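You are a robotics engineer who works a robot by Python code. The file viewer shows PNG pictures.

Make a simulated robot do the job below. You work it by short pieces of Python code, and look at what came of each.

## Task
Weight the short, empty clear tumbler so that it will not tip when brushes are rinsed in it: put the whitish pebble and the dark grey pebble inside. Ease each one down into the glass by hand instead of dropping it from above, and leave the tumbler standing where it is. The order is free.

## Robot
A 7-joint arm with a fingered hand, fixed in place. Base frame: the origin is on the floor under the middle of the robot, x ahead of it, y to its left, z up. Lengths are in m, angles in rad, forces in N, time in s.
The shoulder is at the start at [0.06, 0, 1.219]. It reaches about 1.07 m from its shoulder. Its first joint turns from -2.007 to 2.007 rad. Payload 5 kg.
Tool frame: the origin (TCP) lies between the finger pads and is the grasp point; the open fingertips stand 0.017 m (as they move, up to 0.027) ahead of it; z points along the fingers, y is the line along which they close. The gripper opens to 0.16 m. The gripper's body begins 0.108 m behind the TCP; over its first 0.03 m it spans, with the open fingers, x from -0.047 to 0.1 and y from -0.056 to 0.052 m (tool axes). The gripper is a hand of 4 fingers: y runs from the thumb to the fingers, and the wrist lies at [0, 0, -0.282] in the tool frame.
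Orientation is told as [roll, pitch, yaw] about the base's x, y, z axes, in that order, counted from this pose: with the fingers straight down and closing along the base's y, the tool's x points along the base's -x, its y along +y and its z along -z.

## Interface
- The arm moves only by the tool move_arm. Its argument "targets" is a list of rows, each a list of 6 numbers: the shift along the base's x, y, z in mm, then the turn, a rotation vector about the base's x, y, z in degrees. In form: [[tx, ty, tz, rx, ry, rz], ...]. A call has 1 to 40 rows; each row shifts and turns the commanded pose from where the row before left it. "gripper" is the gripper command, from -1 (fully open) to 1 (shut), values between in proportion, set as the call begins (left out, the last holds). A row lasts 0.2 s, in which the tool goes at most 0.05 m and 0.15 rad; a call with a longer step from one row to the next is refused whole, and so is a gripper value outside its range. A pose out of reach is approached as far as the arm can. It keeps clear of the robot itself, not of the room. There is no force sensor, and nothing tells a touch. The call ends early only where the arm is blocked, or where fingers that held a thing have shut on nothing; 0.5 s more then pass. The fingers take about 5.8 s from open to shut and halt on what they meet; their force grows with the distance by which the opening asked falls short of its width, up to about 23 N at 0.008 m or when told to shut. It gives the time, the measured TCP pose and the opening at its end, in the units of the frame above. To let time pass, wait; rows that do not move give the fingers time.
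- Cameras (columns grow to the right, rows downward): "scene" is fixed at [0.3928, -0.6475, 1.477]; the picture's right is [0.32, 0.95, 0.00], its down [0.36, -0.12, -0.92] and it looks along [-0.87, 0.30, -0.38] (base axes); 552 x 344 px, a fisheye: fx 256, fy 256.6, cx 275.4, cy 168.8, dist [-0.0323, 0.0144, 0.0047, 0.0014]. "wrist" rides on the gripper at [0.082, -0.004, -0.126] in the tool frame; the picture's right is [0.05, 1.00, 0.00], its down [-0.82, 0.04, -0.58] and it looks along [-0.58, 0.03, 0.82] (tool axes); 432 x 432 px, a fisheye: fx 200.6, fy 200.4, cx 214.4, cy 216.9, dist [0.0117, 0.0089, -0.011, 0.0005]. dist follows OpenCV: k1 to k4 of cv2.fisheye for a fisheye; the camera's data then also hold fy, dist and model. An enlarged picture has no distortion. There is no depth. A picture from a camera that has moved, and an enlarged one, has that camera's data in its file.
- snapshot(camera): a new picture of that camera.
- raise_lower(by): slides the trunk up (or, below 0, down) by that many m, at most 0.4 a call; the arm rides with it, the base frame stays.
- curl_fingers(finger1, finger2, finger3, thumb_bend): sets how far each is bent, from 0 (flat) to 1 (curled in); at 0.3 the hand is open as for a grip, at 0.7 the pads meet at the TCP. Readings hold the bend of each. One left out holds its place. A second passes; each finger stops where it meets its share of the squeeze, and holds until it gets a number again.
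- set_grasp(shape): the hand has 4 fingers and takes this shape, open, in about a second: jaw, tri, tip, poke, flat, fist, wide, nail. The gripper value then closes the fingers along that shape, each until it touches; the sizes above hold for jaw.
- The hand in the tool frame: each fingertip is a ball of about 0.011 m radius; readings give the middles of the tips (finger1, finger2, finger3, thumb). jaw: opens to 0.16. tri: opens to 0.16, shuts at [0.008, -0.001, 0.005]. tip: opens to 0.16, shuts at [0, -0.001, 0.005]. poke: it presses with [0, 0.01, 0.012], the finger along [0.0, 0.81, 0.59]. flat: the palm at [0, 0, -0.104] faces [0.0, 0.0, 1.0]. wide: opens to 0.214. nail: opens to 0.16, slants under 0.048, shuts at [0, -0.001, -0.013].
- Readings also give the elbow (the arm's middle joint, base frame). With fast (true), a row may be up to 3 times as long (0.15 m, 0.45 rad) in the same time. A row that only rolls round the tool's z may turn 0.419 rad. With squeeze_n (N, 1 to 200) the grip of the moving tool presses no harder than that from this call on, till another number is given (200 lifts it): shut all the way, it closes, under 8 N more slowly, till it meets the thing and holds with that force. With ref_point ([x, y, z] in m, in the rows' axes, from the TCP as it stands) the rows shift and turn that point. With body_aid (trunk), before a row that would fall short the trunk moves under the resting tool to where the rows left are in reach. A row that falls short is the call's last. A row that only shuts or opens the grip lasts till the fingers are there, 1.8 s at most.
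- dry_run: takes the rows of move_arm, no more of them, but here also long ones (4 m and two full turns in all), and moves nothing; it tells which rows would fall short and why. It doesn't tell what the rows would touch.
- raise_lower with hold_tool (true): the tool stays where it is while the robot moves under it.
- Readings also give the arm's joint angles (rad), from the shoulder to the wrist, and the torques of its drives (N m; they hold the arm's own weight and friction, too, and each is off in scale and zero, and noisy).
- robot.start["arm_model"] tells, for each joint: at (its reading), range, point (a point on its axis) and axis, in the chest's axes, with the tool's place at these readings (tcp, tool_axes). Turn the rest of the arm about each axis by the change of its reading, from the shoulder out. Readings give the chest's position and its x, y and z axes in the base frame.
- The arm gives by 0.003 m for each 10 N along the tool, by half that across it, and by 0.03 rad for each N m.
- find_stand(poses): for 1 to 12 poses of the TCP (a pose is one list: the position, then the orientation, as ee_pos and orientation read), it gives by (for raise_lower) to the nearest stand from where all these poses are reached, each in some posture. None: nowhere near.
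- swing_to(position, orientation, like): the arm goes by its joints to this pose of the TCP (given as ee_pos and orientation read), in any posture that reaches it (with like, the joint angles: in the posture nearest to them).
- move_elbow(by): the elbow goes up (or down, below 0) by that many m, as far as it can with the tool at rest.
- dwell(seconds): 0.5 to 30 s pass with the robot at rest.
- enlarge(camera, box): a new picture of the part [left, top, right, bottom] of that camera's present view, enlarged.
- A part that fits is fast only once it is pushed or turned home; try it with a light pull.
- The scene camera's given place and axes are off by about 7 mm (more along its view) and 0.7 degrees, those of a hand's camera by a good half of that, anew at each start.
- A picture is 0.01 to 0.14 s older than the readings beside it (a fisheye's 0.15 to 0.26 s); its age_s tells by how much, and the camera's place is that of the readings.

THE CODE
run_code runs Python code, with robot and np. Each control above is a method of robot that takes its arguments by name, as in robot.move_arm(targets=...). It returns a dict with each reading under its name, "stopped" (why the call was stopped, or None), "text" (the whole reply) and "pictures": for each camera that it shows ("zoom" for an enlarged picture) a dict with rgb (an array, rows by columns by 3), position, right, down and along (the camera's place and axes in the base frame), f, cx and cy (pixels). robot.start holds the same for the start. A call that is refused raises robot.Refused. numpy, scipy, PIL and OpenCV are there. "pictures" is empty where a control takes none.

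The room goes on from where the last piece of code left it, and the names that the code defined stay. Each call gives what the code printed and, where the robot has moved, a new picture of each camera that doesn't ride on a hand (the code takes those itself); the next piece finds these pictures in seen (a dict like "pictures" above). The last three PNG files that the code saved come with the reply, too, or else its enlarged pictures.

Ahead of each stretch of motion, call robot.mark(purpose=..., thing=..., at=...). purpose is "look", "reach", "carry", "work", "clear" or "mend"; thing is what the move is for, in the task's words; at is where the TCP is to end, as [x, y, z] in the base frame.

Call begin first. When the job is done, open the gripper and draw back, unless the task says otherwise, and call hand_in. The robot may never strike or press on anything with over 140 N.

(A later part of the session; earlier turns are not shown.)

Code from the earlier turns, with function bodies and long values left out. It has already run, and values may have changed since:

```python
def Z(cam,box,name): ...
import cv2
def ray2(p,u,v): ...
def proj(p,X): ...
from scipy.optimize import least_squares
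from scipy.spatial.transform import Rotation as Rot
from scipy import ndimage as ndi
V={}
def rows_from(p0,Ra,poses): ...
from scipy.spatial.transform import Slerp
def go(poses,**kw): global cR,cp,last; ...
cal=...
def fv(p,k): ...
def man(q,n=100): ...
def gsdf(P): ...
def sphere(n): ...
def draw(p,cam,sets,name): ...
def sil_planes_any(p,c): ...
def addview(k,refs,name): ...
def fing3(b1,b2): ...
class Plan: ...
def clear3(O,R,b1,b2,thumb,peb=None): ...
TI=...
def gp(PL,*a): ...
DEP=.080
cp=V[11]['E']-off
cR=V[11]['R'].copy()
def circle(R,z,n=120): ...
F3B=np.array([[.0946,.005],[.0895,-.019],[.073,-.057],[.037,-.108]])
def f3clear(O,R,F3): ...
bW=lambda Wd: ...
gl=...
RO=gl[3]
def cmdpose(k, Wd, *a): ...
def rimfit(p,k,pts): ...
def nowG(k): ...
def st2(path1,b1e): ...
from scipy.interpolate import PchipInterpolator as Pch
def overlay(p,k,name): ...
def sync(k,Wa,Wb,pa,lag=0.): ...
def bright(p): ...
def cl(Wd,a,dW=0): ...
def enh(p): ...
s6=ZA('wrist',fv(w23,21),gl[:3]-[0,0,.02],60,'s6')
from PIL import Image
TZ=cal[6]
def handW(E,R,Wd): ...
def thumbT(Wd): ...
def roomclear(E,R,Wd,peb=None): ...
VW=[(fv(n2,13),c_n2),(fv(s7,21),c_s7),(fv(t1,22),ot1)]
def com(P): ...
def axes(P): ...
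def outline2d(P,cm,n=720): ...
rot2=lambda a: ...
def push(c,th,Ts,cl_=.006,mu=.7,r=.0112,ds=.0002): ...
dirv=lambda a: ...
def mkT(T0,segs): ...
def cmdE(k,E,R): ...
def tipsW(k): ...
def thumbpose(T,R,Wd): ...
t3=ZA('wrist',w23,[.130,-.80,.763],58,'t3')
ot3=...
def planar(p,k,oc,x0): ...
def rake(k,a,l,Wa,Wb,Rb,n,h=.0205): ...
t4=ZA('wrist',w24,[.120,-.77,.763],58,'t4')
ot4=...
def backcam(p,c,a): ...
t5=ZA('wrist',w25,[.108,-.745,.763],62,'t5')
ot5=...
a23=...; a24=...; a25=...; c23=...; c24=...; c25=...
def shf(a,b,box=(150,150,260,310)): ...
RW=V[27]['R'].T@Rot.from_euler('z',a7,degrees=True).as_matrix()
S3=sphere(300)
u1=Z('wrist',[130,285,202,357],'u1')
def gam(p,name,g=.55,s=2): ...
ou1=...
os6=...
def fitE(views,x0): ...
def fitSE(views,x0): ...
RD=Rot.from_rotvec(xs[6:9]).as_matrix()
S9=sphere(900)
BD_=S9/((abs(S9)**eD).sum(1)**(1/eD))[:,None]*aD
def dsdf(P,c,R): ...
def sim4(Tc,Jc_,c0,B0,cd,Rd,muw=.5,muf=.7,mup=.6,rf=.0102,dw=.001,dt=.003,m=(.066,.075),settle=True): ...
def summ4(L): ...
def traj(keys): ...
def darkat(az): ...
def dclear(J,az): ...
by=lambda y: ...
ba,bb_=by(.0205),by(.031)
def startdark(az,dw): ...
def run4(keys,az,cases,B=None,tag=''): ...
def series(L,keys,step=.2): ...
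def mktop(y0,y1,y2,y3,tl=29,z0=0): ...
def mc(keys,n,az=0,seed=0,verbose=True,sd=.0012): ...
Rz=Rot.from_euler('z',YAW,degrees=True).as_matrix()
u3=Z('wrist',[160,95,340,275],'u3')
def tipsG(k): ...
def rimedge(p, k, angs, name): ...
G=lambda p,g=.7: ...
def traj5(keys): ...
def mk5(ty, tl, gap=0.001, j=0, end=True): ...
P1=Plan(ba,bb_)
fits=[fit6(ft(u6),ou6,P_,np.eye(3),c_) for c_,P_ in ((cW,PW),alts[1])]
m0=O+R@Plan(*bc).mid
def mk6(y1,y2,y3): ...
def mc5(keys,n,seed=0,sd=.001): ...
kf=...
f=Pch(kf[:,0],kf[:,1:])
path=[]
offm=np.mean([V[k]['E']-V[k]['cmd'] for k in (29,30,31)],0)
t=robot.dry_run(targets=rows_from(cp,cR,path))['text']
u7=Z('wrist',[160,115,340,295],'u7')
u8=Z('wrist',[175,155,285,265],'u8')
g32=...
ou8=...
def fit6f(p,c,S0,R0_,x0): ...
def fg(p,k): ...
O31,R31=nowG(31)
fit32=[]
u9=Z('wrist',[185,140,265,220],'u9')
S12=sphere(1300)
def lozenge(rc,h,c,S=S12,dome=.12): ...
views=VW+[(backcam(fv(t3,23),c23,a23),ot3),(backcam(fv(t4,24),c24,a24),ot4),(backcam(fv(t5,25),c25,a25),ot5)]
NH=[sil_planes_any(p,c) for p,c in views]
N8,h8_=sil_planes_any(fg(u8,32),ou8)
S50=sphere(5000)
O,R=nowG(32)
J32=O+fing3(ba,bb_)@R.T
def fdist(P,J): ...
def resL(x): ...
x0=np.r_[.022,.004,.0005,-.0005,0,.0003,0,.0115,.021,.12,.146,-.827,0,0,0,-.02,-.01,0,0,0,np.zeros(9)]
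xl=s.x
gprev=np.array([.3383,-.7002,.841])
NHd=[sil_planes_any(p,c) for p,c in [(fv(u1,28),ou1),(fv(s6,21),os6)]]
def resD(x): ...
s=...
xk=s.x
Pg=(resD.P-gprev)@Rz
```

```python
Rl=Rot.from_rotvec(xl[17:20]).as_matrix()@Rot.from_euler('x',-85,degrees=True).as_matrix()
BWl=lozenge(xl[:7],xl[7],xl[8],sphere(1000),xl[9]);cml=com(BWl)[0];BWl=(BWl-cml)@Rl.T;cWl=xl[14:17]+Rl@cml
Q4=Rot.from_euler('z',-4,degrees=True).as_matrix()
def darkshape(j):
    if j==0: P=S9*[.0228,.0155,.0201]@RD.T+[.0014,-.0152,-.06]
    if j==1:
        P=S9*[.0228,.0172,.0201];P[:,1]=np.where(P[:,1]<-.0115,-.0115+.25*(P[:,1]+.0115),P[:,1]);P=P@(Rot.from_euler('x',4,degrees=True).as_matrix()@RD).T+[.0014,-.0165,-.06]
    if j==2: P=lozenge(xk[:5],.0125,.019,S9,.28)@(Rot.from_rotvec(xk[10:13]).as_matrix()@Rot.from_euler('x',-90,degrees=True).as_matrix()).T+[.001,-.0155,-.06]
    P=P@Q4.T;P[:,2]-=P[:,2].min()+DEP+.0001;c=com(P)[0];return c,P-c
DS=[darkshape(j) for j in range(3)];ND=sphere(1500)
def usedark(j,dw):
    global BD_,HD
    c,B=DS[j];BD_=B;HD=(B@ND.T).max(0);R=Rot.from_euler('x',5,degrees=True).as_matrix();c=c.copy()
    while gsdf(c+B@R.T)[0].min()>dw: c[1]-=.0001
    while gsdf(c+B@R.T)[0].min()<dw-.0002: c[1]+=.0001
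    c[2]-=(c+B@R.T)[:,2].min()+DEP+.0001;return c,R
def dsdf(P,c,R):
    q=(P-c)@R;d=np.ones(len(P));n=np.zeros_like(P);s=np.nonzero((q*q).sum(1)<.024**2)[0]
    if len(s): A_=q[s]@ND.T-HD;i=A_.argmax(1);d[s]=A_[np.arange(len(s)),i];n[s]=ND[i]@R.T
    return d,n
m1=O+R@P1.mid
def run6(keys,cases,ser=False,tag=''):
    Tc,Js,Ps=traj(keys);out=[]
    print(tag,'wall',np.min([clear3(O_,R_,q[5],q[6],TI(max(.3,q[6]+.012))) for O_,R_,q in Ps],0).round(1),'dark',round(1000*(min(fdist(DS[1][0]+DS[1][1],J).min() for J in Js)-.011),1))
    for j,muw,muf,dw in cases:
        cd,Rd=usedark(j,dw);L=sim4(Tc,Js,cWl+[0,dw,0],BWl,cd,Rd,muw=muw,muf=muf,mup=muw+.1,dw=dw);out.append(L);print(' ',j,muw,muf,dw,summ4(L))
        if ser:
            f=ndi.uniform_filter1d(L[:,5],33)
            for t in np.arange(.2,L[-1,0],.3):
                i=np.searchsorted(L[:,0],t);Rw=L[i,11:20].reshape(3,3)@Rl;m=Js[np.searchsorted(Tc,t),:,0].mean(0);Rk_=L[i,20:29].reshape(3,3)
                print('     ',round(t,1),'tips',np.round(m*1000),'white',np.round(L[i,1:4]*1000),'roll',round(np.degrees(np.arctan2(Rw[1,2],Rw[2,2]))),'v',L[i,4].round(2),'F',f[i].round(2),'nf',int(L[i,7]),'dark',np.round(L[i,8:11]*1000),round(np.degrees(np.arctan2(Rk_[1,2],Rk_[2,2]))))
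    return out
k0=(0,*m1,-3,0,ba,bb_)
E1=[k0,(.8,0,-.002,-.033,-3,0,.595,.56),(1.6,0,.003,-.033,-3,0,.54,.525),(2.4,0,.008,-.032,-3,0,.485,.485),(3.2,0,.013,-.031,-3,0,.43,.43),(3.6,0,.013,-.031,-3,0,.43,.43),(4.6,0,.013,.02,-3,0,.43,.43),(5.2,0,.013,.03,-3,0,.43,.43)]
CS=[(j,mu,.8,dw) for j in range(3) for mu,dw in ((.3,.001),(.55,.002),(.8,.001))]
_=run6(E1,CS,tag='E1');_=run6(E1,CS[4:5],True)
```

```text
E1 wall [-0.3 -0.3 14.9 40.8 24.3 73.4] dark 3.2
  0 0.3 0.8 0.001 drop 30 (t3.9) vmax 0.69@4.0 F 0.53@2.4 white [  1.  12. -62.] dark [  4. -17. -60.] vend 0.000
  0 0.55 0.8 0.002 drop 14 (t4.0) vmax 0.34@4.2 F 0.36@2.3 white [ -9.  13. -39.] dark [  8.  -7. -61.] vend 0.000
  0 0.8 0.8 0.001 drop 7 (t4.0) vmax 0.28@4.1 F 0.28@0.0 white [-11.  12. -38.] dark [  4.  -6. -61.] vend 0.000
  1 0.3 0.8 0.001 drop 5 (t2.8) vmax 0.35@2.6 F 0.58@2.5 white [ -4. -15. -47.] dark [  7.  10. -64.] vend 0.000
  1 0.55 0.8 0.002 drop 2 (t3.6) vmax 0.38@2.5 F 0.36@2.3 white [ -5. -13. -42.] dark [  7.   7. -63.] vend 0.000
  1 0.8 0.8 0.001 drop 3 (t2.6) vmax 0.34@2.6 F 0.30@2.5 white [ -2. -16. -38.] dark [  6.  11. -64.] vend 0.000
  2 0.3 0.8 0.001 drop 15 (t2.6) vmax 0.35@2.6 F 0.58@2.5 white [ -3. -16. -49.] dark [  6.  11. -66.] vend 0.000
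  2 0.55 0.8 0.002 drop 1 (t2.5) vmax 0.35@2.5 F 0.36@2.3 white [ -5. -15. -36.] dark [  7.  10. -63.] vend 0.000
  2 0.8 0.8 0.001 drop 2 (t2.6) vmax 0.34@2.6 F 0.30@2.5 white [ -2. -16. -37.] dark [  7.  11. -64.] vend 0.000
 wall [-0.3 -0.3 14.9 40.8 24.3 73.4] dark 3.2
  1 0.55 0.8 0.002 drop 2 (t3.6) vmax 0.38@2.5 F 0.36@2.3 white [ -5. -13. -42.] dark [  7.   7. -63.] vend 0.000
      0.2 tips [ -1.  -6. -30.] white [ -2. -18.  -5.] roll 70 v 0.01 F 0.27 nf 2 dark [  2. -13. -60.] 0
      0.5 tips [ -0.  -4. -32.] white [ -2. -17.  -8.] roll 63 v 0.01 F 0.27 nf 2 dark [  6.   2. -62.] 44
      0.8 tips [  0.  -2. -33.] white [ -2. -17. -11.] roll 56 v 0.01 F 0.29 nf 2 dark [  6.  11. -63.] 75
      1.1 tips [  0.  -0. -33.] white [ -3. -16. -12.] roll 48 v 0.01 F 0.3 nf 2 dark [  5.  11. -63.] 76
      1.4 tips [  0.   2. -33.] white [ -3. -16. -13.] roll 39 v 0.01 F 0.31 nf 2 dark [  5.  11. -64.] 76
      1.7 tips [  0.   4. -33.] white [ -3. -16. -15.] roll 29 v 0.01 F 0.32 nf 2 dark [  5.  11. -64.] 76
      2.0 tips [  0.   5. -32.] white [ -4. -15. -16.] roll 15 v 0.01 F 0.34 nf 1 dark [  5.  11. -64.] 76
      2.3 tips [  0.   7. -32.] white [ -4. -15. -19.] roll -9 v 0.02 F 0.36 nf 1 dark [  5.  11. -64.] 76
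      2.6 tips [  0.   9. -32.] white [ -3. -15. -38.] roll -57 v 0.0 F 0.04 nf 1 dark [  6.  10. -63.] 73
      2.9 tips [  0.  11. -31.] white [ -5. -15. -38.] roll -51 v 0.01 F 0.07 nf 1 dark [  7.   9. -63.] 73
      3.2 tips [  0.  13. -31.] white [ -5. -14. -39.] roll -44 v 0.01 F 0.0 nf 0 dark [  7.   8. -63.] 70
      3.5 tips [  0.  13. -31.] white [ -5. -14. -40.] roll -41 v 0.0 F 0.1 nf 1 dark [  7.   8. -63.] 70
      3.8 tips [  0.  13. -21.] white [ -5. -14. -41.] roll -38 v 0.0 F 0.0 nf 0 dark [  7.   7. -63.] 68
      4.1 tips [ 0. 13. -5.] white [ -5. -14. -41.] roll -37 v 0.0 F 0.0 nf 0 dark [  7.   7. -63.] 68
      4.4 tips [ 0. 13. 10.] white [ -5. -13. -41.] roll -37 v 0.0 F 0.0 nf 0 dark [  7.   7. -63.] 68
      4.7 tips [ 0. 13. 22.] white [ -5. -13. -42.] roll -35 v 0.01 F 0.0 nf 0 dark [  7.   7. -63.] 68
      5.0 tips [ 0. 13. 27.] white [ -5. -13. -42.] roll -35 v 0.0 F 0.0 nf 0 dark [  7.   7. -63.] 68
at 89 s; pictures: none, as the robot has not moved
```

```python
ST={}
def usedark(j,dw):
    global BD_,HD
    c0_,B=DS[j];BD_=B;HD=(B@ND.T).max(0)
    if (j,dw) not in ST:
        for lean in (8,13,18,24):
            R=Rot.from_euler('x',lean,degrees=True).as_matrix()@Rot.from_euler('y',9.6*(j<2),degrees=True).as_matrix();c=c0_.copy()
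            while gsdf(c+B@R.T)[0].min()>dw: c[1]-=.0001
            while gsdf(c+B@R.T)[0].min()<dw-.0002: c[1]+=.0001
            c[2]-=(c+B@R.T)[:,2].min()+DEP+.0001
            Tc,Js,_=traj([k0,(1.5,*k0[1:])]);L=sim4(Tc,Js,cWl+[0,dw,0],BWl,c,R,muw=.5,dw=dw)
            if L[-1,9]<-.012: break
        ST[j,dw]=(L[-1,8:11],L[-1,20:29].reshape(3,3));print('settled',j,dw,lean,L[-1,8:11])
    return ST[j,dw]
CS=[(j,mu,.8,dw) for j in range(3) for mu,dw in ((.3,.002),(.55,.002),(.9,.002))]
_=run6(E1,CS,tag='E1')
E2=[k0,(.8,0,-.002,-.034,-3,0,.595,.56),(1.6,0,.004,-.039,-3,0,.54,.525),(2.4,0,.009,-.045,-3,0,.485,.485),(3.2,0,.012,-.048,-3,0,.43,.43),(3.6,0,.012,-.048,-3,0,.43,.43),(5.0,0,.012,.02,-3,0,.43,.43),(5.6,0,.012,.03,-3,0,.43,.43)]
_=run6(E2,CS,tag='E2');_=run6(E1,CS[4:5],True);_=run6(E2,CS[4:5],True)
```

```text
E1 wall [-0.3 -0.3 14.9 40.8 24.3 73.4] dark 3.2
settled 0 0.002 8 [ 0.     -0.0163 -0.0603]
  0 0.3 0.8 0.002 drop 33 (t3.9) vmax 0.66@4.0 F 0.50@2.3 white [  0.  13. -62.] dark [  2. -16. -60.] vend 0.000
  0 0.55 0.8 0.002 drop 34 (t4.1) vmax 0.58@4.2 F 0.36@2.3 white [ -7.  11. -59.] dark [  1. -16. -60.] vend 0.000
  0 0.9 0.8 0.002 drop 14 (t4.1) vmax 0.28@4.1 F 0.26@2.4 white [-12.  13. -46.] dark [ -1. -16. -60.] vend 0.000
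settled 1 0.002 8 [-0.0001 -0.0147 -0.0602]
  1 0.3 0.8 0.002 drop 32 (t3.9) vmax 0.62@4.0 F 0.50@2.3 white [ -4.  14. -61.] dark [  2. -15. -60.] vend 0.000
  1 0.55 0.8 0.002 drop 31 (t4.1) vmax 0.37@4.2 F 0.36@2.3 white [-10.  13. -56.] dark [  0. -15. -60.] vend 0.000
  1 0.9 0.8 0.002 drop 8 (t3.9) vmax 0.26@4.1 F 0.26@2.4 white [ -9.  12. -35.] dark [  2.  -5. -61.] vend 0.000
settled 2 0.002 24 [ 0.005  -0.0096 -0.0607]
  2 0.3 0.8 0.002 drop 3 (t3.8) vmax 0.11@0.0 F 0.50@2.2 white [-11. -10. -32.] dark [  7.  -6. -61.] vend 0.000
  2 0.55 0.8 0.002 drop 13 (t4.1) vmax 0.24@4.3 F 0.36@2.3 white [-11.  11. -36.] dark [ 10.   3. -61.] vend 0.000
  2 0.9 0.8 0.002 drop 2 (t3.8) vmax 0.11@0.0 F 0.26@2.4 white [ -4.  -9. -28.] dark [  8.  -4. -61.] vend 0.001
E2 wall [-0.8 -0.8 14.9 25.7 14.2 57.5] dark 2.3
  0 0.3 0.8 0.002 drop 21 (t4.0) vmax 0.26@4.1 F 0.44@1.8 white [ -3. -14. -51.] dark [  4.  12. -65.] vend 0.000
  0 0.55 0.8 0.002 drop 7 (t4.1) vmax 0.25@4.7 F 0.40@3.7 white [-10.  11. -34.] dark [  3.  -4. -61.] vend 0.000
  0 0.9 0.8 0.002 drop 6 (t4.1) vmax 0.25@5.2 F 0.41@3.7 white [-11.  10. -34.] dark [  2.  -3. -61.] vend 0.000
  1 0.3 0.8 0.002 drop 20 (t4.1) vmax 0.29@4.2 F 1.23@2.7 white [ -4. -14. -49.] dark [  2.  12. -64.] vend 0.000
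  1 0.55 0.8 0.002 drop 6 (t4.1) vmax 0.23@5.0 F 0.95@3.0 white [ -9.  12. -33.] dark [  2.  -2. -61.] vend 0.000
  1 0.9 0.8 0.002 drop 0 (t4.1) vmax 0.11@0.0 F 1.57@3.2 white [ -3. -12. -28.] dark [  4.  -9. -60.] vend 0.003
  2 0.3 0.8 0.002 drop 3 (t3.8) vmax 0.14@3.8 F 23.75@2.4 white [ -3. -14. -48.] dark [  4.  11. -66.] vend 0.000
  2 0.55 0.8 0.002 drop 13 (t4.0) vmax 0.21@4.0 F 48.93@3.2 white [ -4. -14. -50.] dark [  7.  10. -61.] vend 0.000
  2 0.9 0.8 0.002 drop 1 (t4.1) vmax 0.11@0.0 F 49.08@3.2 white [ -2. -15. -32.] dark [  9.  -2. -61.] vend 0.000
 wall [-0.3 -0.3 14.9 40.8 24.3 73.4] dark 3.2
  1 0.55 0.8 0.002 drop 31 (t4.1) vmax 0.37@4.2 F 0.36@2.3 white [-10.  13. -56.] dark [  0. -15. -60.] vend 0.000
      0.2 tips [ -1.  -6. -30.] white [ -2. -18.  -5.] roll 70 v 0.01 F 0.27 nf 2 dark [ -0. -15. -60.] -9
      0.5 tips [ -0.  -4. -32.] white [ -2. -17.  -8.] roll 63 v 0.01 F 0.27 nf 2 dark [ -0. -15. -60.] -9
      0.8 tips [  0.  -2. -33.] white [ -2. -17. -11.] roll 56 v 0.01 F 0.29 nf 2 dark [ -0. -15. -60.] -9
      1.1 tips [  0.  -0. -33.] white [ -3. -16. -12.] roll 48 v 0.01 F 0.3 nf 2 dark [ -0. -15. -60.] -9
      1.4 tips [  0.   2. -33.] white [ -3. -16. -13.] roll 39 v 0.01 F 0.31 nf 2 dark [ -0. -15. -60.] -9
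      1.7 tips [  0.   4. -33.] white [ -3. -16. -15.] roll 29 v 0.01 F 0.32 nf 2 dark [ -0. -15. -60.] -9
      2.0 tips [  0.   5. -32.] white [ -4. -15. -16.] roll 15 v 0.01 F 0.34 nf 1 dark [ -0. -15. -60.] -9
      2.3 tips [  0.   7. -32.] white [ -4. -15. -19.] roll -9 v 0.02 F 0.36 nf 1 dark [ -0. -15. -60.] -9
      2.6 tips [  0.   9. -32.] white [ -5. -14. -21.] roll -17 v 0.01 F 0.16 nf 1 dark [  1. -14. -60.] -8
      2.9 tips [  0.  11. -31.] white [ -5. -13. -22.] roll -17 v 0.0 F 0.07 nf 1 dark [  2. -14. -60.] -6
      3.2 tips [  0.  13. -31.] white [ -5. -12. -23.] roll -17 v 0.0 F 0.09 nf 1 dark [  2. -13. -60.] -5
      3.5 tips [  0.  13. -31.] white [ -5. -12. -23.] roll -17 v 0.0 F 0.11 nf 1 dark [  2. -13. -60.] -5
      3.8 tips [  0.  13. -21.] white [ -4. -14. -22.] roll -29 v 0.0 F 0.09 nf 1 dark [  2. -13. -60.] -5
      4.1 tips [ 0. 13. -5.] white [ -7.  -5. -27.] roll 22 v 0.16 F 0.01 nf 0 dark [  2. -13. -60.] -4
      4.4 tips [ 0. 13. 10.] white [ -7.  15. -55.] roll 81 v 0.03 F 0.0 nf 0 dark [  1. -14. -60.] -5
      4.7 tips [ 0. 13. 22.] white [-10.  13. -56.] roll 77 v 0.0 F 0.0 nf 0 dark [  0. -15. -60.] -8
      5.0 tips [ 0. 13. 27.] white [-10.  13. -56.] roll 77 v 0.0 F 0.0 nf 0 dark [  0. -15. -60.] -8
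 wall [-0.8 -0.8 14.9 25.7 14.2 57.5] dark 2.3
  1 0.55 0.8 0.002 drop 6 (t4.1) vmax 0.23@5.0 F 0.95@3.0 white [ -9.  12. -33.] dark [  2.  -2. -61.] vend 0.000
      0.2 tips [ -1.  -6. -30.] white [ -2. -18.  -5.] roll 70 v 0.01 F 0.27 nf 2 dark [ -0. -15. -60.] -9
      0.5 tips [ -0.  -4. -32.] white [ -2. -17.  -8.] roll 63 v 0.01 F 0.27 nf 2 dark [ -0. -15. -60.] -9
      0.8 tips [  0.  -2. -34.] white [ -2. -17. -11.] roll 56 v 0.01 F 0.29 nf 2 dark [ -0. -15. -60.] -9
      1.1 tips [  0.   0. -36.] white [ -3. -16. -15.] roll 47 v 0.01 F 0.29 nf 2 dark [ -0. -15. -60.] -9
      1.4 tips [  0.   2. -38.] white [ -3. -16. -18.] roll 36 v 0.01 F 0.3 nf 2 dark [ -0. -15. -60.] -9
      1.7 tips [  0.   5. -40.] white [ -3. -15. -22.] roll 24 v 0.01 F 0.32 nf 2 dark [ -0. -15. -60.] -9
      2.0 tips [  0.   6. -42.] white [ -3. -14. -25.] roll 20 v 0.01 F 0.17 nf 2 dark [  1. -14. -60.] -7
      2.3 tips [  0.   8. -44.] white [ -2. -12. -28.] roll 10 v 0.01 F 0.08 nf 1 dark [  4. -12. -60.] 0
      2.6 tips [  0.  10. -46.] white [ -3. -11. -28.] roll 6 v 0.0 F 0.44 nf 1 dark [  4. -11. -60.] 3
      2.9 tips [  0.  11. -47.] white [ -3. -10. -29.] roll 4 v 0.0 F 0.86 nf 1 dark [  4. -10. -60.] 5
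      3.2 tips [  0.  12. -48.] white [ -4.  -9. -29.] roll 4 v 0.0 F 0.77 nf 1 dark [  4. -10. -60.] 6
      3.5 tips [  0.  12. -48.] white [ -4.  -9. -29.] roll 4 v 0.0 F 0.69 nf 1 dark [  4. -10. -60.] 6
      3.8 tips [  0.  12. -38.] white [ -3. -12. -28.] roll -21 v 0.02 F 0.18 nf 1 dark [  4.  -8. -60.] 9
      4.1 tips [  0.  12. -24.] white [ -2. -15. -27.] roll -34 v 0.0 F 0.03 nf 0 dark [  4.  -8. -60.] 10
      4.4 tips [ 0. 12. -9.] white [ -3. -13. -28.] roll -9 v 0.01 F -0.0 nf 0 dark [  4. -10. -60.] 4
      4.7 tips [ 0. 12.  5.] white [ -5. -10. -29.] roll -4 v 0.02 F -0.0 nf 0 dark [  3.  -9. -60.] 7
      5.0 tips [ 0. 12. 20.] white [ -9.  12. -33.] roll 29 v 0.02 F -0.0 nf 0 dark [  2.  -2. -61.] 29
      5.3 tips [ 0. 12. 25.] white [ -9.  12. -33.] roll 30 v 0.0 F -0.0 nf 0 dark [  2.  -2. -61.] 29
at 89 s; pictures: none, as the robot has not moved
```

```python
def chk(E_,R_,y1,y2,Wd):
    O,Rq=Rz.T@(E_-gl[:3]),Rz.T@R_;J=O+fing3(by(y1),by(y2))@Rq.T
    return (np.round(J[:,0]*1000).tolist(),clear3(O,Rq,by(y1),by(y2),TI(max(.3,bW(Wd)+.005))).round(1).tolist(),[np.round(1000*(fdist(DS[j][0]+DS[j][1],J)-.011),1).tolist() for j in (0,1)])
for Wd,y1,y2,a in ((.05,.030,.0375,(0,-.002,-.034,-6)),(.06,.038,.0425,(0,.002,-.037,-7)),(.06,.038,.0425,(0,.002,-.037,-10)),(.07,.045,.0475,(0,.005,-.039,-8))):
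    E_,R_=gp(Plan(by(y1),by(y2)),*a);print(Wd,a,Rz.T@(E_-V[32]['E']))
    for yy in (y2-.010,y1,y2): print('   ',chk(E_,R_,yy,y2,Wd))
E3=[k0,(1.0,0,.002,-.037,-9,0,by(.038),by(.0425)),(1.6,0,.002,-.037,-9,0,by(.038),by(.0425))]
_=run6(E3,CS[:6]);_=run6(E3,CS[4:6],True)
```

```text
0.05 (0, -0.002, -0.034, -6) [ 0.0019 -0.0021 -0.0071]
    ([[-16.0, -4.0, -34.0], [15.0, -2.0, -34.0]], [7.8, 1.7, 24.3, 36.0, 33.6, 76.4], [[1.6, 2.0], [2.1, 2.5]])
    ([[-15.0, -2.0, -34.0], [15.0, -2.0, -34.0]], [7.3, 1.7, 24.3, 36.0, 33.6, 76.4], [[2.7, 2.0], [3.1, 2.5]])
    ([[-14.0, 5.0, -33.0], [15.0, -2.0, -34.0]], [3.5, 1.7, 24.3, 36.0, 33.6, 76.4], [[6.9, 2.0], [7.3, 2.5]])
0.06 (0, 0.002, -0.037, -7) [ 0.0044 -0.0038 -0.0115]
    ([[-16.0, -3.0, -38.0], [15.0, 2.0, -37.0]], [7.2, 2.1, 31.8, 30.6, 29.3, 74.6], [[-0.4, 2.3], [-0.1, 2.6]])
    ([[-15.0, 2.0, -37.0], [15.0, 2.0, -37.0]], [4.8, 2.1, 31.8, 30.6, 29.3, 74.6], [[2.9, 2.3], [3.1, 2.6]])
    ([[-15.0, 6.0, -36.0], [15.0, 2.0, -37.0]], [2.5, 2.1, 31.8, 30.6, 29.3, 74.6], [[6.0, 2.3], [6.2, 2.6]])
0.06 (0, 0.002, -0.037, -10) [ 0.0044 -0.0038 -0.0137]
    ([[-16.0, -3.0, -38.0], [15.0, 2.0, -37.0]], [7.9, 3.1, 31.5, 25.9, 29.2, 78.5], [[-0.6, 2.3], [-0.3, 2.6]])
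    ([[-15.0, 2.0, -37.0], [15.0, 2.0, -37.0]], [5.9, 3.1, 31.5, 25.9, 29.2, 78.5], [[2.9, 2.3], [3.1, 2.6]])
    ([[-15.0, 6.0, -36.0], [15.0, 2.0, -37.0]], [3.5, 3.1, 31.5, 25.9, 29.2, 78.5], [[6.1, 2.3], [6.3, 2.6]])
0.07 (0, 0.005, -0.039, -8) [ 0.0067 -0.006  -0.015 ]
    ([[-16.0, -2.0, -40.0], [15.0, 5.0, -39.0]], [7.0, 2.1, 39.5, 25.9, 25.7, 73.6], [[-1.7, 3.1], [-1.3, 3.4]])
    ([[-15.0, 5.0, -39.0], [15.0, 5.0, -39.0]], [3.3, 2.1, 39.5, 25.9, 25.7, 73.6], [[3.6, 3.1], [3.9, 3.4]])
    ([[-15.0, 7.0, -39.0], [15.0, 5.0, -39.0]], [1.9, 2.1, 39.5, 25.9, 25.7, 73.6], [[5.6, 3.1], [5.8, 3.4]])
 wall [ 5.6  2.1 14.9 27.4 29.3 77.2] dark 2.5
  0 0.3 0.8 0.002 drop 0 (t1.6) vmax 0.11@0.0 F 0.56@1.6 white [ -2. -16. -17.] dark [  0. -16. -60.] vend 0.000
  0 0.55 0.8 0.002 drop 0 (t1.6) vmax 0.11@0.0 F 0.45@1.6 white [ -3. -16. -17.] dark [  0. -16. -60.] vend 0.000
  0 0.9 0.8 0.002 drop 0 (t1.6) vmax 0.11@0.0 F 0.34@1.6 white [ -3. -16. -17.] dark [  0. -16. -60.] vend 0.000
  1 0.3 0.8 0.002 drop 0 (t1.6) vmax 0.11@0.0 F 0.56@1.6 white [ -2. -16. -17.] dark [ -0. -15. -60.] vend 0.000
  1 0.55 0.8 0.002 drop 0 (t1.6) vmax 0.11@0.0 F 0.45@1.6 white [ -3. -16. -17.] dark [ -0. -15. -60.] vend 0.000
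  1 0.9 0.8 0.002 drop 0 (t1.6) vmax 0.11@0.0 F 0.34@1.6 white [ -3. -16. -17.] dark [ -0. -15. -60.] vend 0.000
 wall [ 5.6  2.1 14.9 27.4 29.3 77.2] dark 2.5
  1 0.55 0.8 0.002 drop 0 (t1.6) vmax 0.11@0.0 F 0.45@1.6 white [ -3. -16. -17.] dark [ -0. -15. -60.] vend 0.000
      0.2 tips [ -1.  -5. -31.] white [ -2. -18.  -6.] roll 69 v 0.01 F 0.28 nf 2 dark [ -0. -15. -60.] -9
      0.5 tips [ -1.  -3. -33.] white [ -2. -17. -10.] roll 59 v 0.01 F 0.29 nf 2 dark [ -0. -15. -60.] -9
      0.8 tips [ -0.   0. -35.] white [ -3. -16. -14.] roll 49 v 0.01 F 0.29 nf 2 dark [ -0. -15. -60.] -9
      1.1 tips [  0.   2. -37.] white [ -3. -16. -17.] roll 43 v 0.0 F 0.4 nf 2 dark [ -0. -15. -60.] -9
      1.4 tips [  0.   2. -37.] white [ -3. -16. -17.] roll 43 v 0.0 F 0.43 nf 2 dark [ -0. -15. -60.] -9
  1 0.9 0.8 0.002 drop 0 (t1.6) vmax 0.11@0.0 F 0.34@1.6 white [ -3. -16. -17.] dark [ -0. -15. -60.] vend 0.000
      0.2 tips [ -1.  -5. -31.] white [ -2. -18.  -6.] roll 69 v 0.01 F 0.21 nf 1 dark [ -0. -15. -60.] -9
      0.5 tips [ -1.  -3. -33.] white [ -2. -17. -10.] roll 59 v 0.01 F 0.21 nf 2 dark [ -0. -15. -60.] -9
      0.8 tips [ -0.   0. -35.] white [ -3. -16. -14.] roll 49 v 0.01 F 0.21 nf 2 dark [ -0. -15. -60.] -9
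      1.1 tips [  0.   2. -37.] white [ -3. -16. -17.] roll 43 v 0.0 F 0.29 nf 2 dark [ -0. -15. -60.] -9
      1.4 tips [  0.   2. -37.] white [ -3. -16. -17.] roll 43 v 0.0 F 0.32 nf 2 dark [ -0. -15. -60.] -9
at 89 s; pictures: none, as the robot has not moved
```

```python
E_,R_=gp(Plan(by(.038),by(.0425)),-.001,.002,-.037,-7);pt,Rt=cmdE(32,E_,R_);S=Slerp([0,1],Rot.from_matrix([cR,Rt]))
path=[(cp+(pt-cp)*[s,s,z],S(s).as_matrix()) for s,z in ((.38,.33),(.68,.62),(.9,.86),(1,1))]
t=robot.dry_run(targets=rows_from(cp,cR,path))['text'];assert t.startswith('every'),t
robot.mark(purpose='carry',thing='whitish pebble',at=pt.tolist())
go(path,gripper=1-2*.06/.16)
w33=addview(33,[18,19,32],'w33');V[33]['cR']=cR.copy()
v1=Z('wrist',[165,120,355,310],'v1');v2=Z('wrist',[185,150,305,270],'v2');gam(v2,'v2',.65)
draw(G(v1),fv(v1,33),[(circle(RO,gl[2]),(0,255,255),0),(circle(gl[4],cal[6]),(255,255,0),0)],'o1');print(tipsG(33))
```

```text
{'stopped': None, 'time': 89.8, 'ee_pos': [0.3743, -0.6822, 0.8073], 'orientation': [0.121, 0.026, 1.665], 'width': 0.0659, 'bend': [0.53, 0.52, 0.02, 0.55], 'fingertips': [[0.0307, 0.0451, 0.0061], [0.0, 0.0468, 0.0061], [-0.0298, 0.1242, -0.0141], [-0.0003, -0.0419, 0.004]], 'joint angles': [1.086, 1.435, -0.026, 0.618, -0.475, 1.314, 1.639], 'joint torques': [-0.48, -37.33, 0.66, -12.3, 0.05, -0.13, -0.15]}
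cam-derived tcp [ 0.3738 -0.6817  0.8053] cmd [ 0.3725 -0.6822  0.8063] rot err deg [-0.1274  0.2556 -0.2145]
cal [-0.005   0.0028  0.0018 -0.001  -0.0025 -0.0029  0.7495] matches [131, 81, 110] E [ 0.3741 -0.6819  0.8056] E-cmd [ 0.0017  0.0003 -0.0007]
v1 1.73 times; it has an f, cx and cy of its own (432, 432, 3) {'position': [0.4001, -0.7584, 0.9316], 'right': [-0.9824, -0.1426, 0.1207], 'down': [-0.0518, 0.8287, 0.5573], 'along': [-0.1795, 0.5412, -0.8215], 'f': 346.4, 'cx': 102.7, 'cy': 221.2, 'age_s': 0.184}
v2 3.25 times; it has an f, cx and cy of its own (432, 432, 3) {'position': [0.4001, -0.7584, 0.9316], 'right': [-0.9824, -0.1426, 0.1207], 'down': [-0.0518, 0.8287, 0.5573], 'along': [-0.1795, 0.5412, -0.8215], 'f': 651.5, 'cx': 101.7, 'cy': 242.2, 'age_s': 0.184}
[[-0.0168  0.0098 -0.0354]
 [ 0.0138  0.0069 -0.0359]
 [ 0.055   0.076  -0.0073]
 [ 0.0008 -0.0804 -0.0445]]
at 90 s; pictures: scene, v1.png, v2.png, o1.png
```

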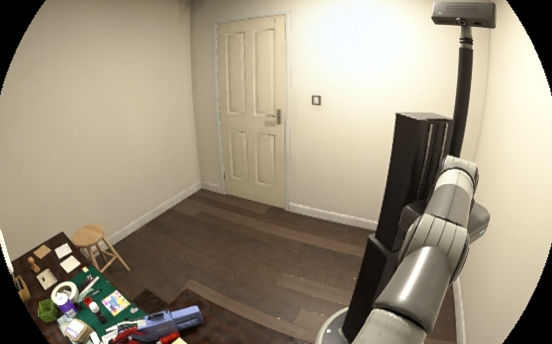

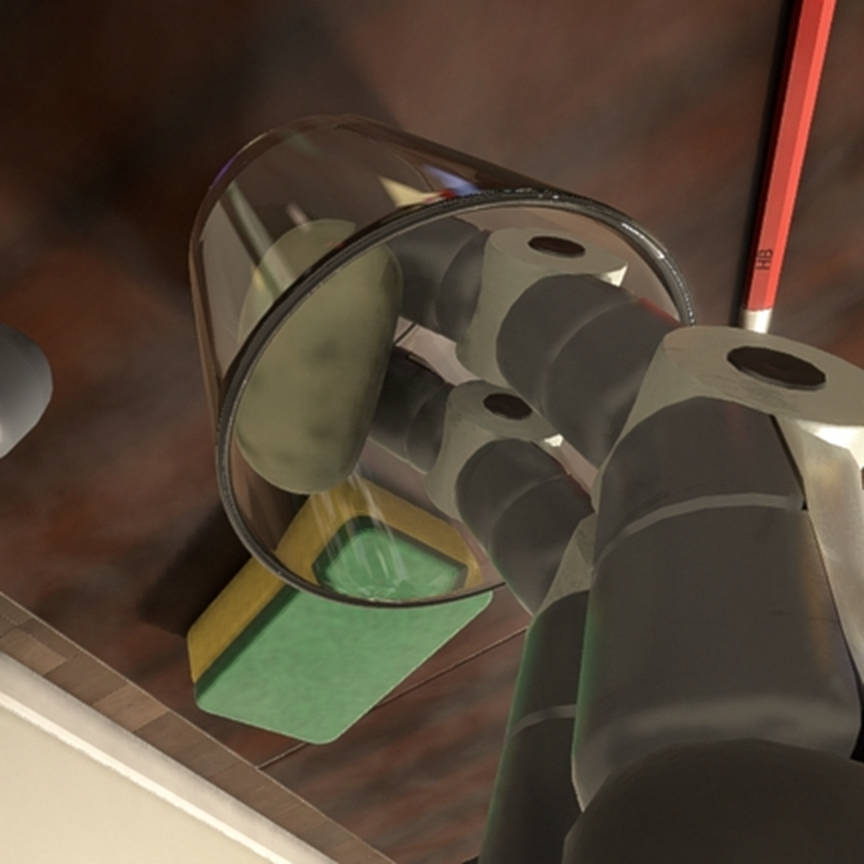

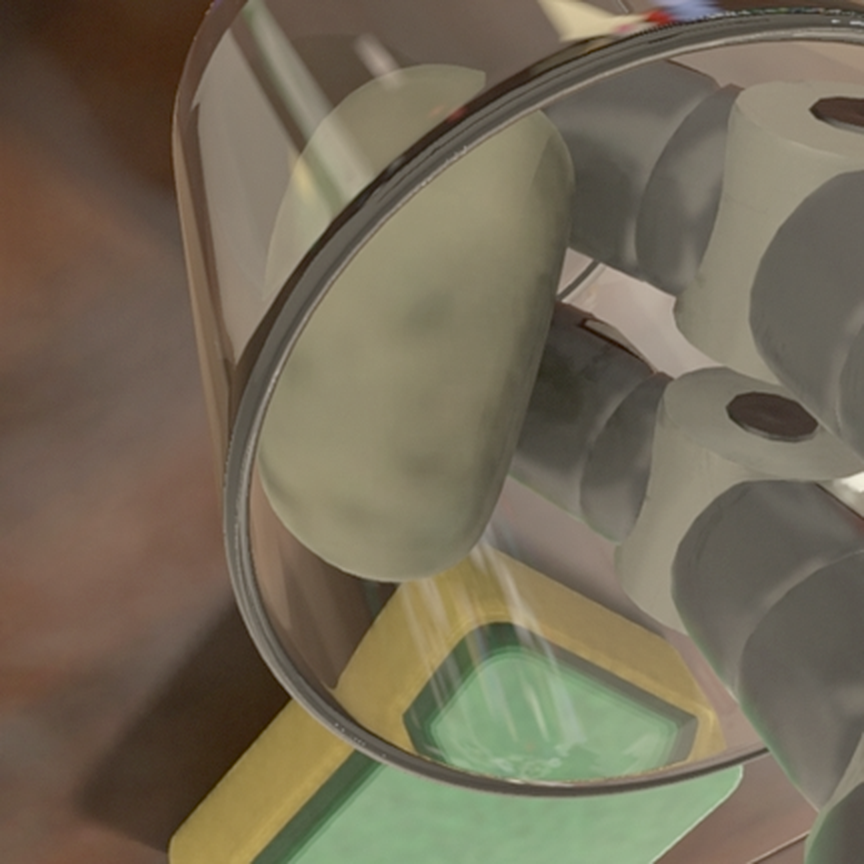

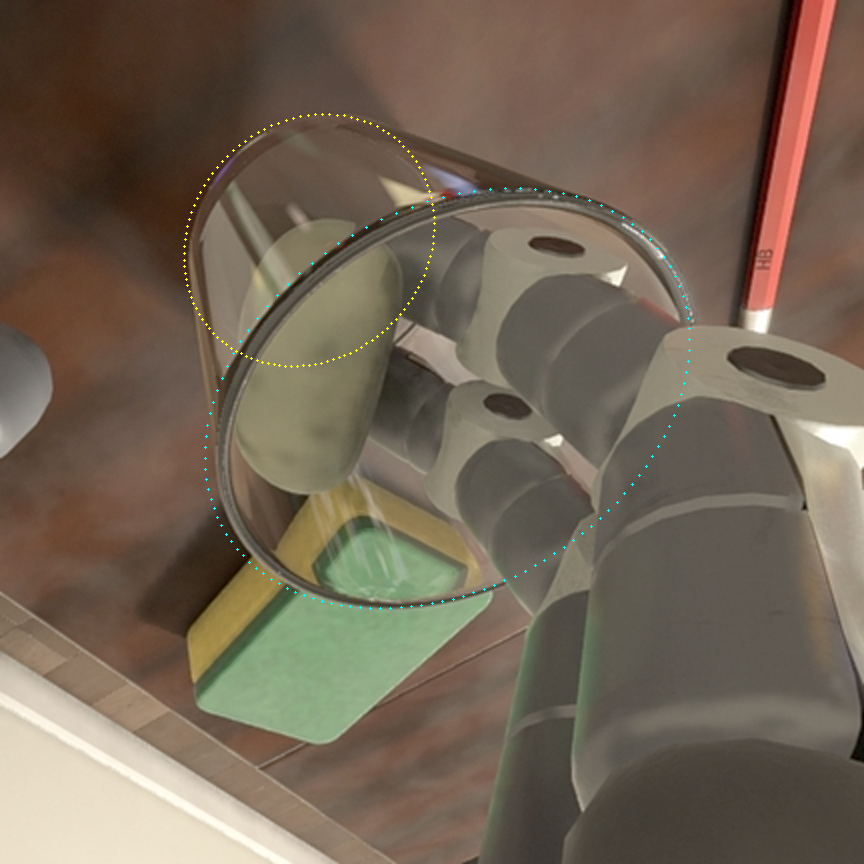

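```python
g33=rimfit(v1,33,[(216,440),(222,385),(250,325),(300,270),(360,228),(430,200),(510,190),(580,198),(640,228),(680,275),(695,320),(222,505),(255,562),(320,599),(400,608),(480,596)])
gl[:2]=g33
ov2=man([(435,65),(485,72),(525,97),(555,130),(573,175),(570,235),(557,295),(540,365),(520,430),(498,500),(472,550),(435,574),(385,581),(340,571),(295,537),(266,490),(256,430),(256,360),(267,265),(290,180),(325,118),(375,79)])
N8,h8_=sil_planes_any(fg(v2,33),ov2);BL=lozenge(xl[:7],xl[7],xl[8],S50,xl[9])
O,R=nowG(33);b33=(by(.0455),by(.0470));J33=O+fing3(*b33)@R.T;print(J33[:,0],clear3(O,R,*b33,TI(.55)))
sols=[]
for r0 in (85,55,30,110):
    def rs(x):
        Rw=Rot.from_rotvec(x[3:]).as_matrix()@Rot.from_euler('x',-r0,degrees=True).as_matrix();P=BL@Rw.T+x[:3];rs.P=P;rs.R=Rw;rs.w=np.array([gsdf(P[sg*P[:,0]>0])[0].min() for sg in(-1,1)])
        return np.r_[(P@N8.T).max(0)-h8_,np.minimum(rs.w,0),x[3:]*.0005]
    s=least_squares(rs,np.r_[0,-.016,-.024,0,0,0],x_scale=[.01]*3+[1]*3);rs(s.x);sols.append((s.x[:3],rs.R,rs.P))
    print(r0,np.std(s.fun).round(5),s.x[:3],'roll',round(np.degrees(np.arctan2(rs.R[1,2],rs.R[2,2]))),rs.R[:,0],'wall',rs.w,'fingers',fdist(rs.P,J33),'z',rs.P[:,2].min().round(4),rs.P[:,2].max().round(4))
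draw(G(v2),fg(v2,33),[(sols[1][2],(0,255,0),1),(DS[1][0]+DS[1][1],(255,0,0),1)]+[(J33[f,0]+.011*S3,(255,255,0),1) for f in(0,1)],'o1')
v3=Z('wrist',[192,146,262,216],'v3');a=v3['rgb'].astype(float);lo,hi=np.percentile(a,1),np.percentile(a,97);Image.fromarray(np.clip((cv2.GaussianBlur(a,(0,0),1)-lo)/(hi-lo)*255,0,255).astype(np.uint8)).resize((864,864),Image.LANCZOS).save('v3.png')
```

```text
rim centre [ 0.3364 -0.6983] shift in glass frame [0.0001 0.0008] res [-0.8  0.3  0.9  0.8  0.7  0.3 -0.3 -0.3 -0.3 -0.   0.3 -0.7 -0.1  0.1  0.2  1.4]
[[-0.0161  0.0093 -0.0356]
 [ 0.0138  0.0063 -0.0362]] [-0.1025  1.1188 32.2835 30.8171 28.3523 74.6543]
85 0.00048 [-0.0047 -0.0183 -0.0214] roll 80 [ 0.9814 -0.1859 -0.048 ] wall [-0.0009  0.0012] fingers [0.0143 0.0156] z -0.0398 -0.0027
55 0.00026 [-0.004  -0.0169 -0.0222] roll 58 [ 0.988  -0.1528  0.0243] wall [-0.0003  0.002 ] fingers [0.0125 0.0128] z -0.0401 -0.0037
30 0.00026 [-0.0039 -0.0169 -0.0222] roll 58 [ 0.988  -0.1528  0.0243] wall [-0.0003  0.002 ] fingers [0.0125 0.0128] z -0.0401 -0.0037
110 0.00026 [-0.004  -0.0169 -0.0222] roll 58 [ 0.988  -0.1527  0.024 ] wall [-0.0003  0.002 ] fingers [0.0125 0.0129] z -0.0401 -0.0037
v3 5.80 times; it has an f, cx and cy of its own (432, 432, 3) {'position': [0.4001, -0.7584, 0.9316], 'right': [-0.9824, -0.1426, 0.1207], 'down': [-0.0518, 0.8287, 0.5573], 'along': [-0.1795, 0.5412, -0.8215], 'f': 1163.0, 'cx': 137.1, 'cy': 437.0, 'age_s': 0.184}
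at 90 s; pictures: o1.png, v3.png
```

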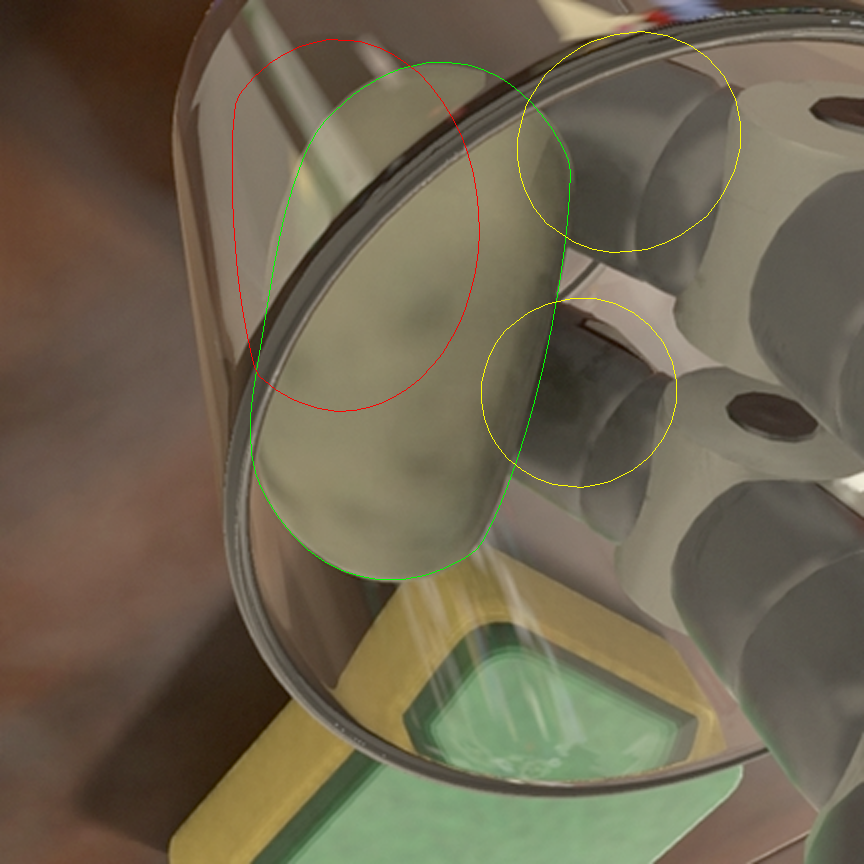

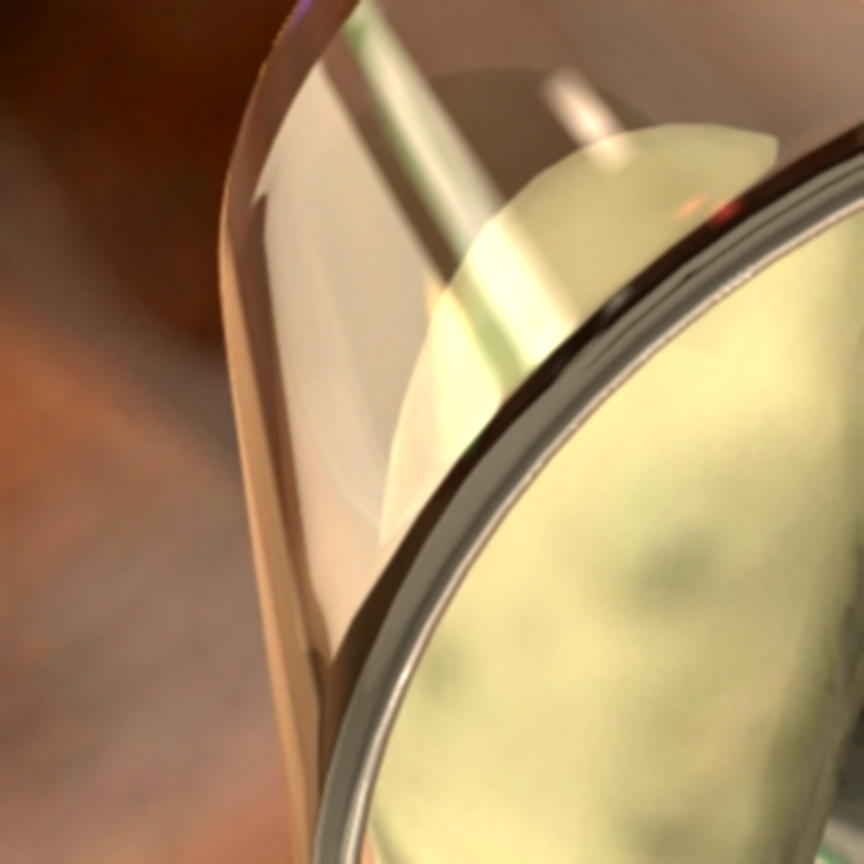

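```python
PWn=sols[1][2];P33=Plan(*b33);mid=V[33]['E']+V[33]['R']@P33.mid
def outpose(dy,dz,dt=0,dyaw=0):
    Rn=Rot.from_euler('z',dyaw,degrees=True).as_matrix()@Rz@Rot.from_euler('x',-dt,degrees=True).as_matrix()@Rz.T@V[33]['R'];En=mid+Rz@[0,dy,dz]-Rn@P33.mid
    O,Rq=Rz.T@(En-gl[:3]),Rz.T@Rn;J=O+fing3(*b33)@Rq.T;print(dy,dz,dt,clear3(O,Rq,*b33,TI(.55)).round(1),fdist(PWn,J));return cmdE(33,En,Rn)
outpose(0,0)
path=[outpose(.001,.002,-.5),outpose(.0022,.005,-1.5)]
for a in ((.003,.012,-2),(.003,.02,-2),(.003,.03,-1),(.003,.045,0)): outpose(*a)
t=robot.dry_run(targets=rows_from(cp,cR,path))['text'];assert t.startswith('every'),t
robot.mark(purpose='clear',thing='whitish pebble',at=[.37,-.67,.93])
go(path)
w34=addview(34,[18,32,33],'w34');V[34]['cR']=cR.copy()
v4=Z('wrist',[185,150,305,270],'v4');gam(v4,'v4',.65)
draw(G(v4),fg(v4,34),[(PWn,(0,255,0),1),(DS[1][0]+DS[1][1],(255,0,0),1),((circle(RO,gl[2])-gl[:3])@Rz,(0,255,255),0)],'o1');print(tipsG(34))
```

```text
0 0 0 [-0.1  1.1 32.3 30.8 28.4 74.7] [0.0125 0.0128]
0.001 0.002 -0.5 [-0.7  0.6 31.1 32.  30.1 77.2] [0.0126 0.0129]
0.0022 0.005 -1.5 [-1.2  0.2 29.7 33.3 32.6 81.4] [0.0128 0.0131]
0.003 0.012 -2 [-1.3  0.1 28.4 39.4 37.7 89. ] [0.013  0.0134]
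0.003 0.02 -2 [ 0.8  2.  28.  47.4 43.1 97. ] [0.0155 0.016 ]
0.003 0.03 -1 [  4.1   6.   27.5  59.1  48.8 105.8] [0.0202 0.0207]
0.003 0.045 0 [  9.   12.   26.8  75.8  57.2 119.7] [0.029  0.0293]
{'stopped': None, 'time': 91.1, 'ee_pos': [0.3732, -0.6822, 0.809], 'orientation': [0.143, 0.026, 1.667], 'width': 0.0607, 'bend': [0.56, 0.55, 0.01, 0.55], 'fingertips': [[0.0305, 0.0391, 0.0062], [0.0004, 0.0417, 0.0052], [-0.0297, 0.1252, -0.0153], [-0.0003, -0.0419, 0.004]], 'joint angles': [1.075, 1.438, -0.042, 0.604, -0.487, 1.337, 1.641], 'joint torques': [-0.3, -37.44, -1.53, -12.21, -0.34, -0.14, -0.08]}
cam-derived tcp [ 0.3741 -0.6819  0.808 ] cmd [ 0.3703 -0.6828  0.81  ] rot err deg [ 0.0841  0.12   -0.3988]
cal [-0.005   0.0028  0.0018 -0.001  -0.0026 -0.0029  0.7495] matches [134, 105, 210] E [ 0.373  -0.6815  0.8093] E-cmd [ 0.0027  0.0013 -0.0007]
v4 3.25 times; it has an f, cx and cy of its own (432, 432, 3) {'position': [0.403, -0.7582, 0.9339], 'right': [-0.9797, -0.1391, 0.1441], 'down': [-0.0361, 0.8304, 0.556], 'along': [-0.1971, 0.5395, -0.8185], 'f': 651.5, 'cx': 101.7, 'cy': 242.2, 'age_s': 0.17}
[[-0.0168  0.0041 -0.0316]
 [ 0.0133  0.002  -0.031 ]
 [ 0.0558  0.0763  0.0002]
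 [ 0.0014 -0.0801 -0.0416]]
at 91 s; pictures: scene, w34.png, v4.png, o1.png
```

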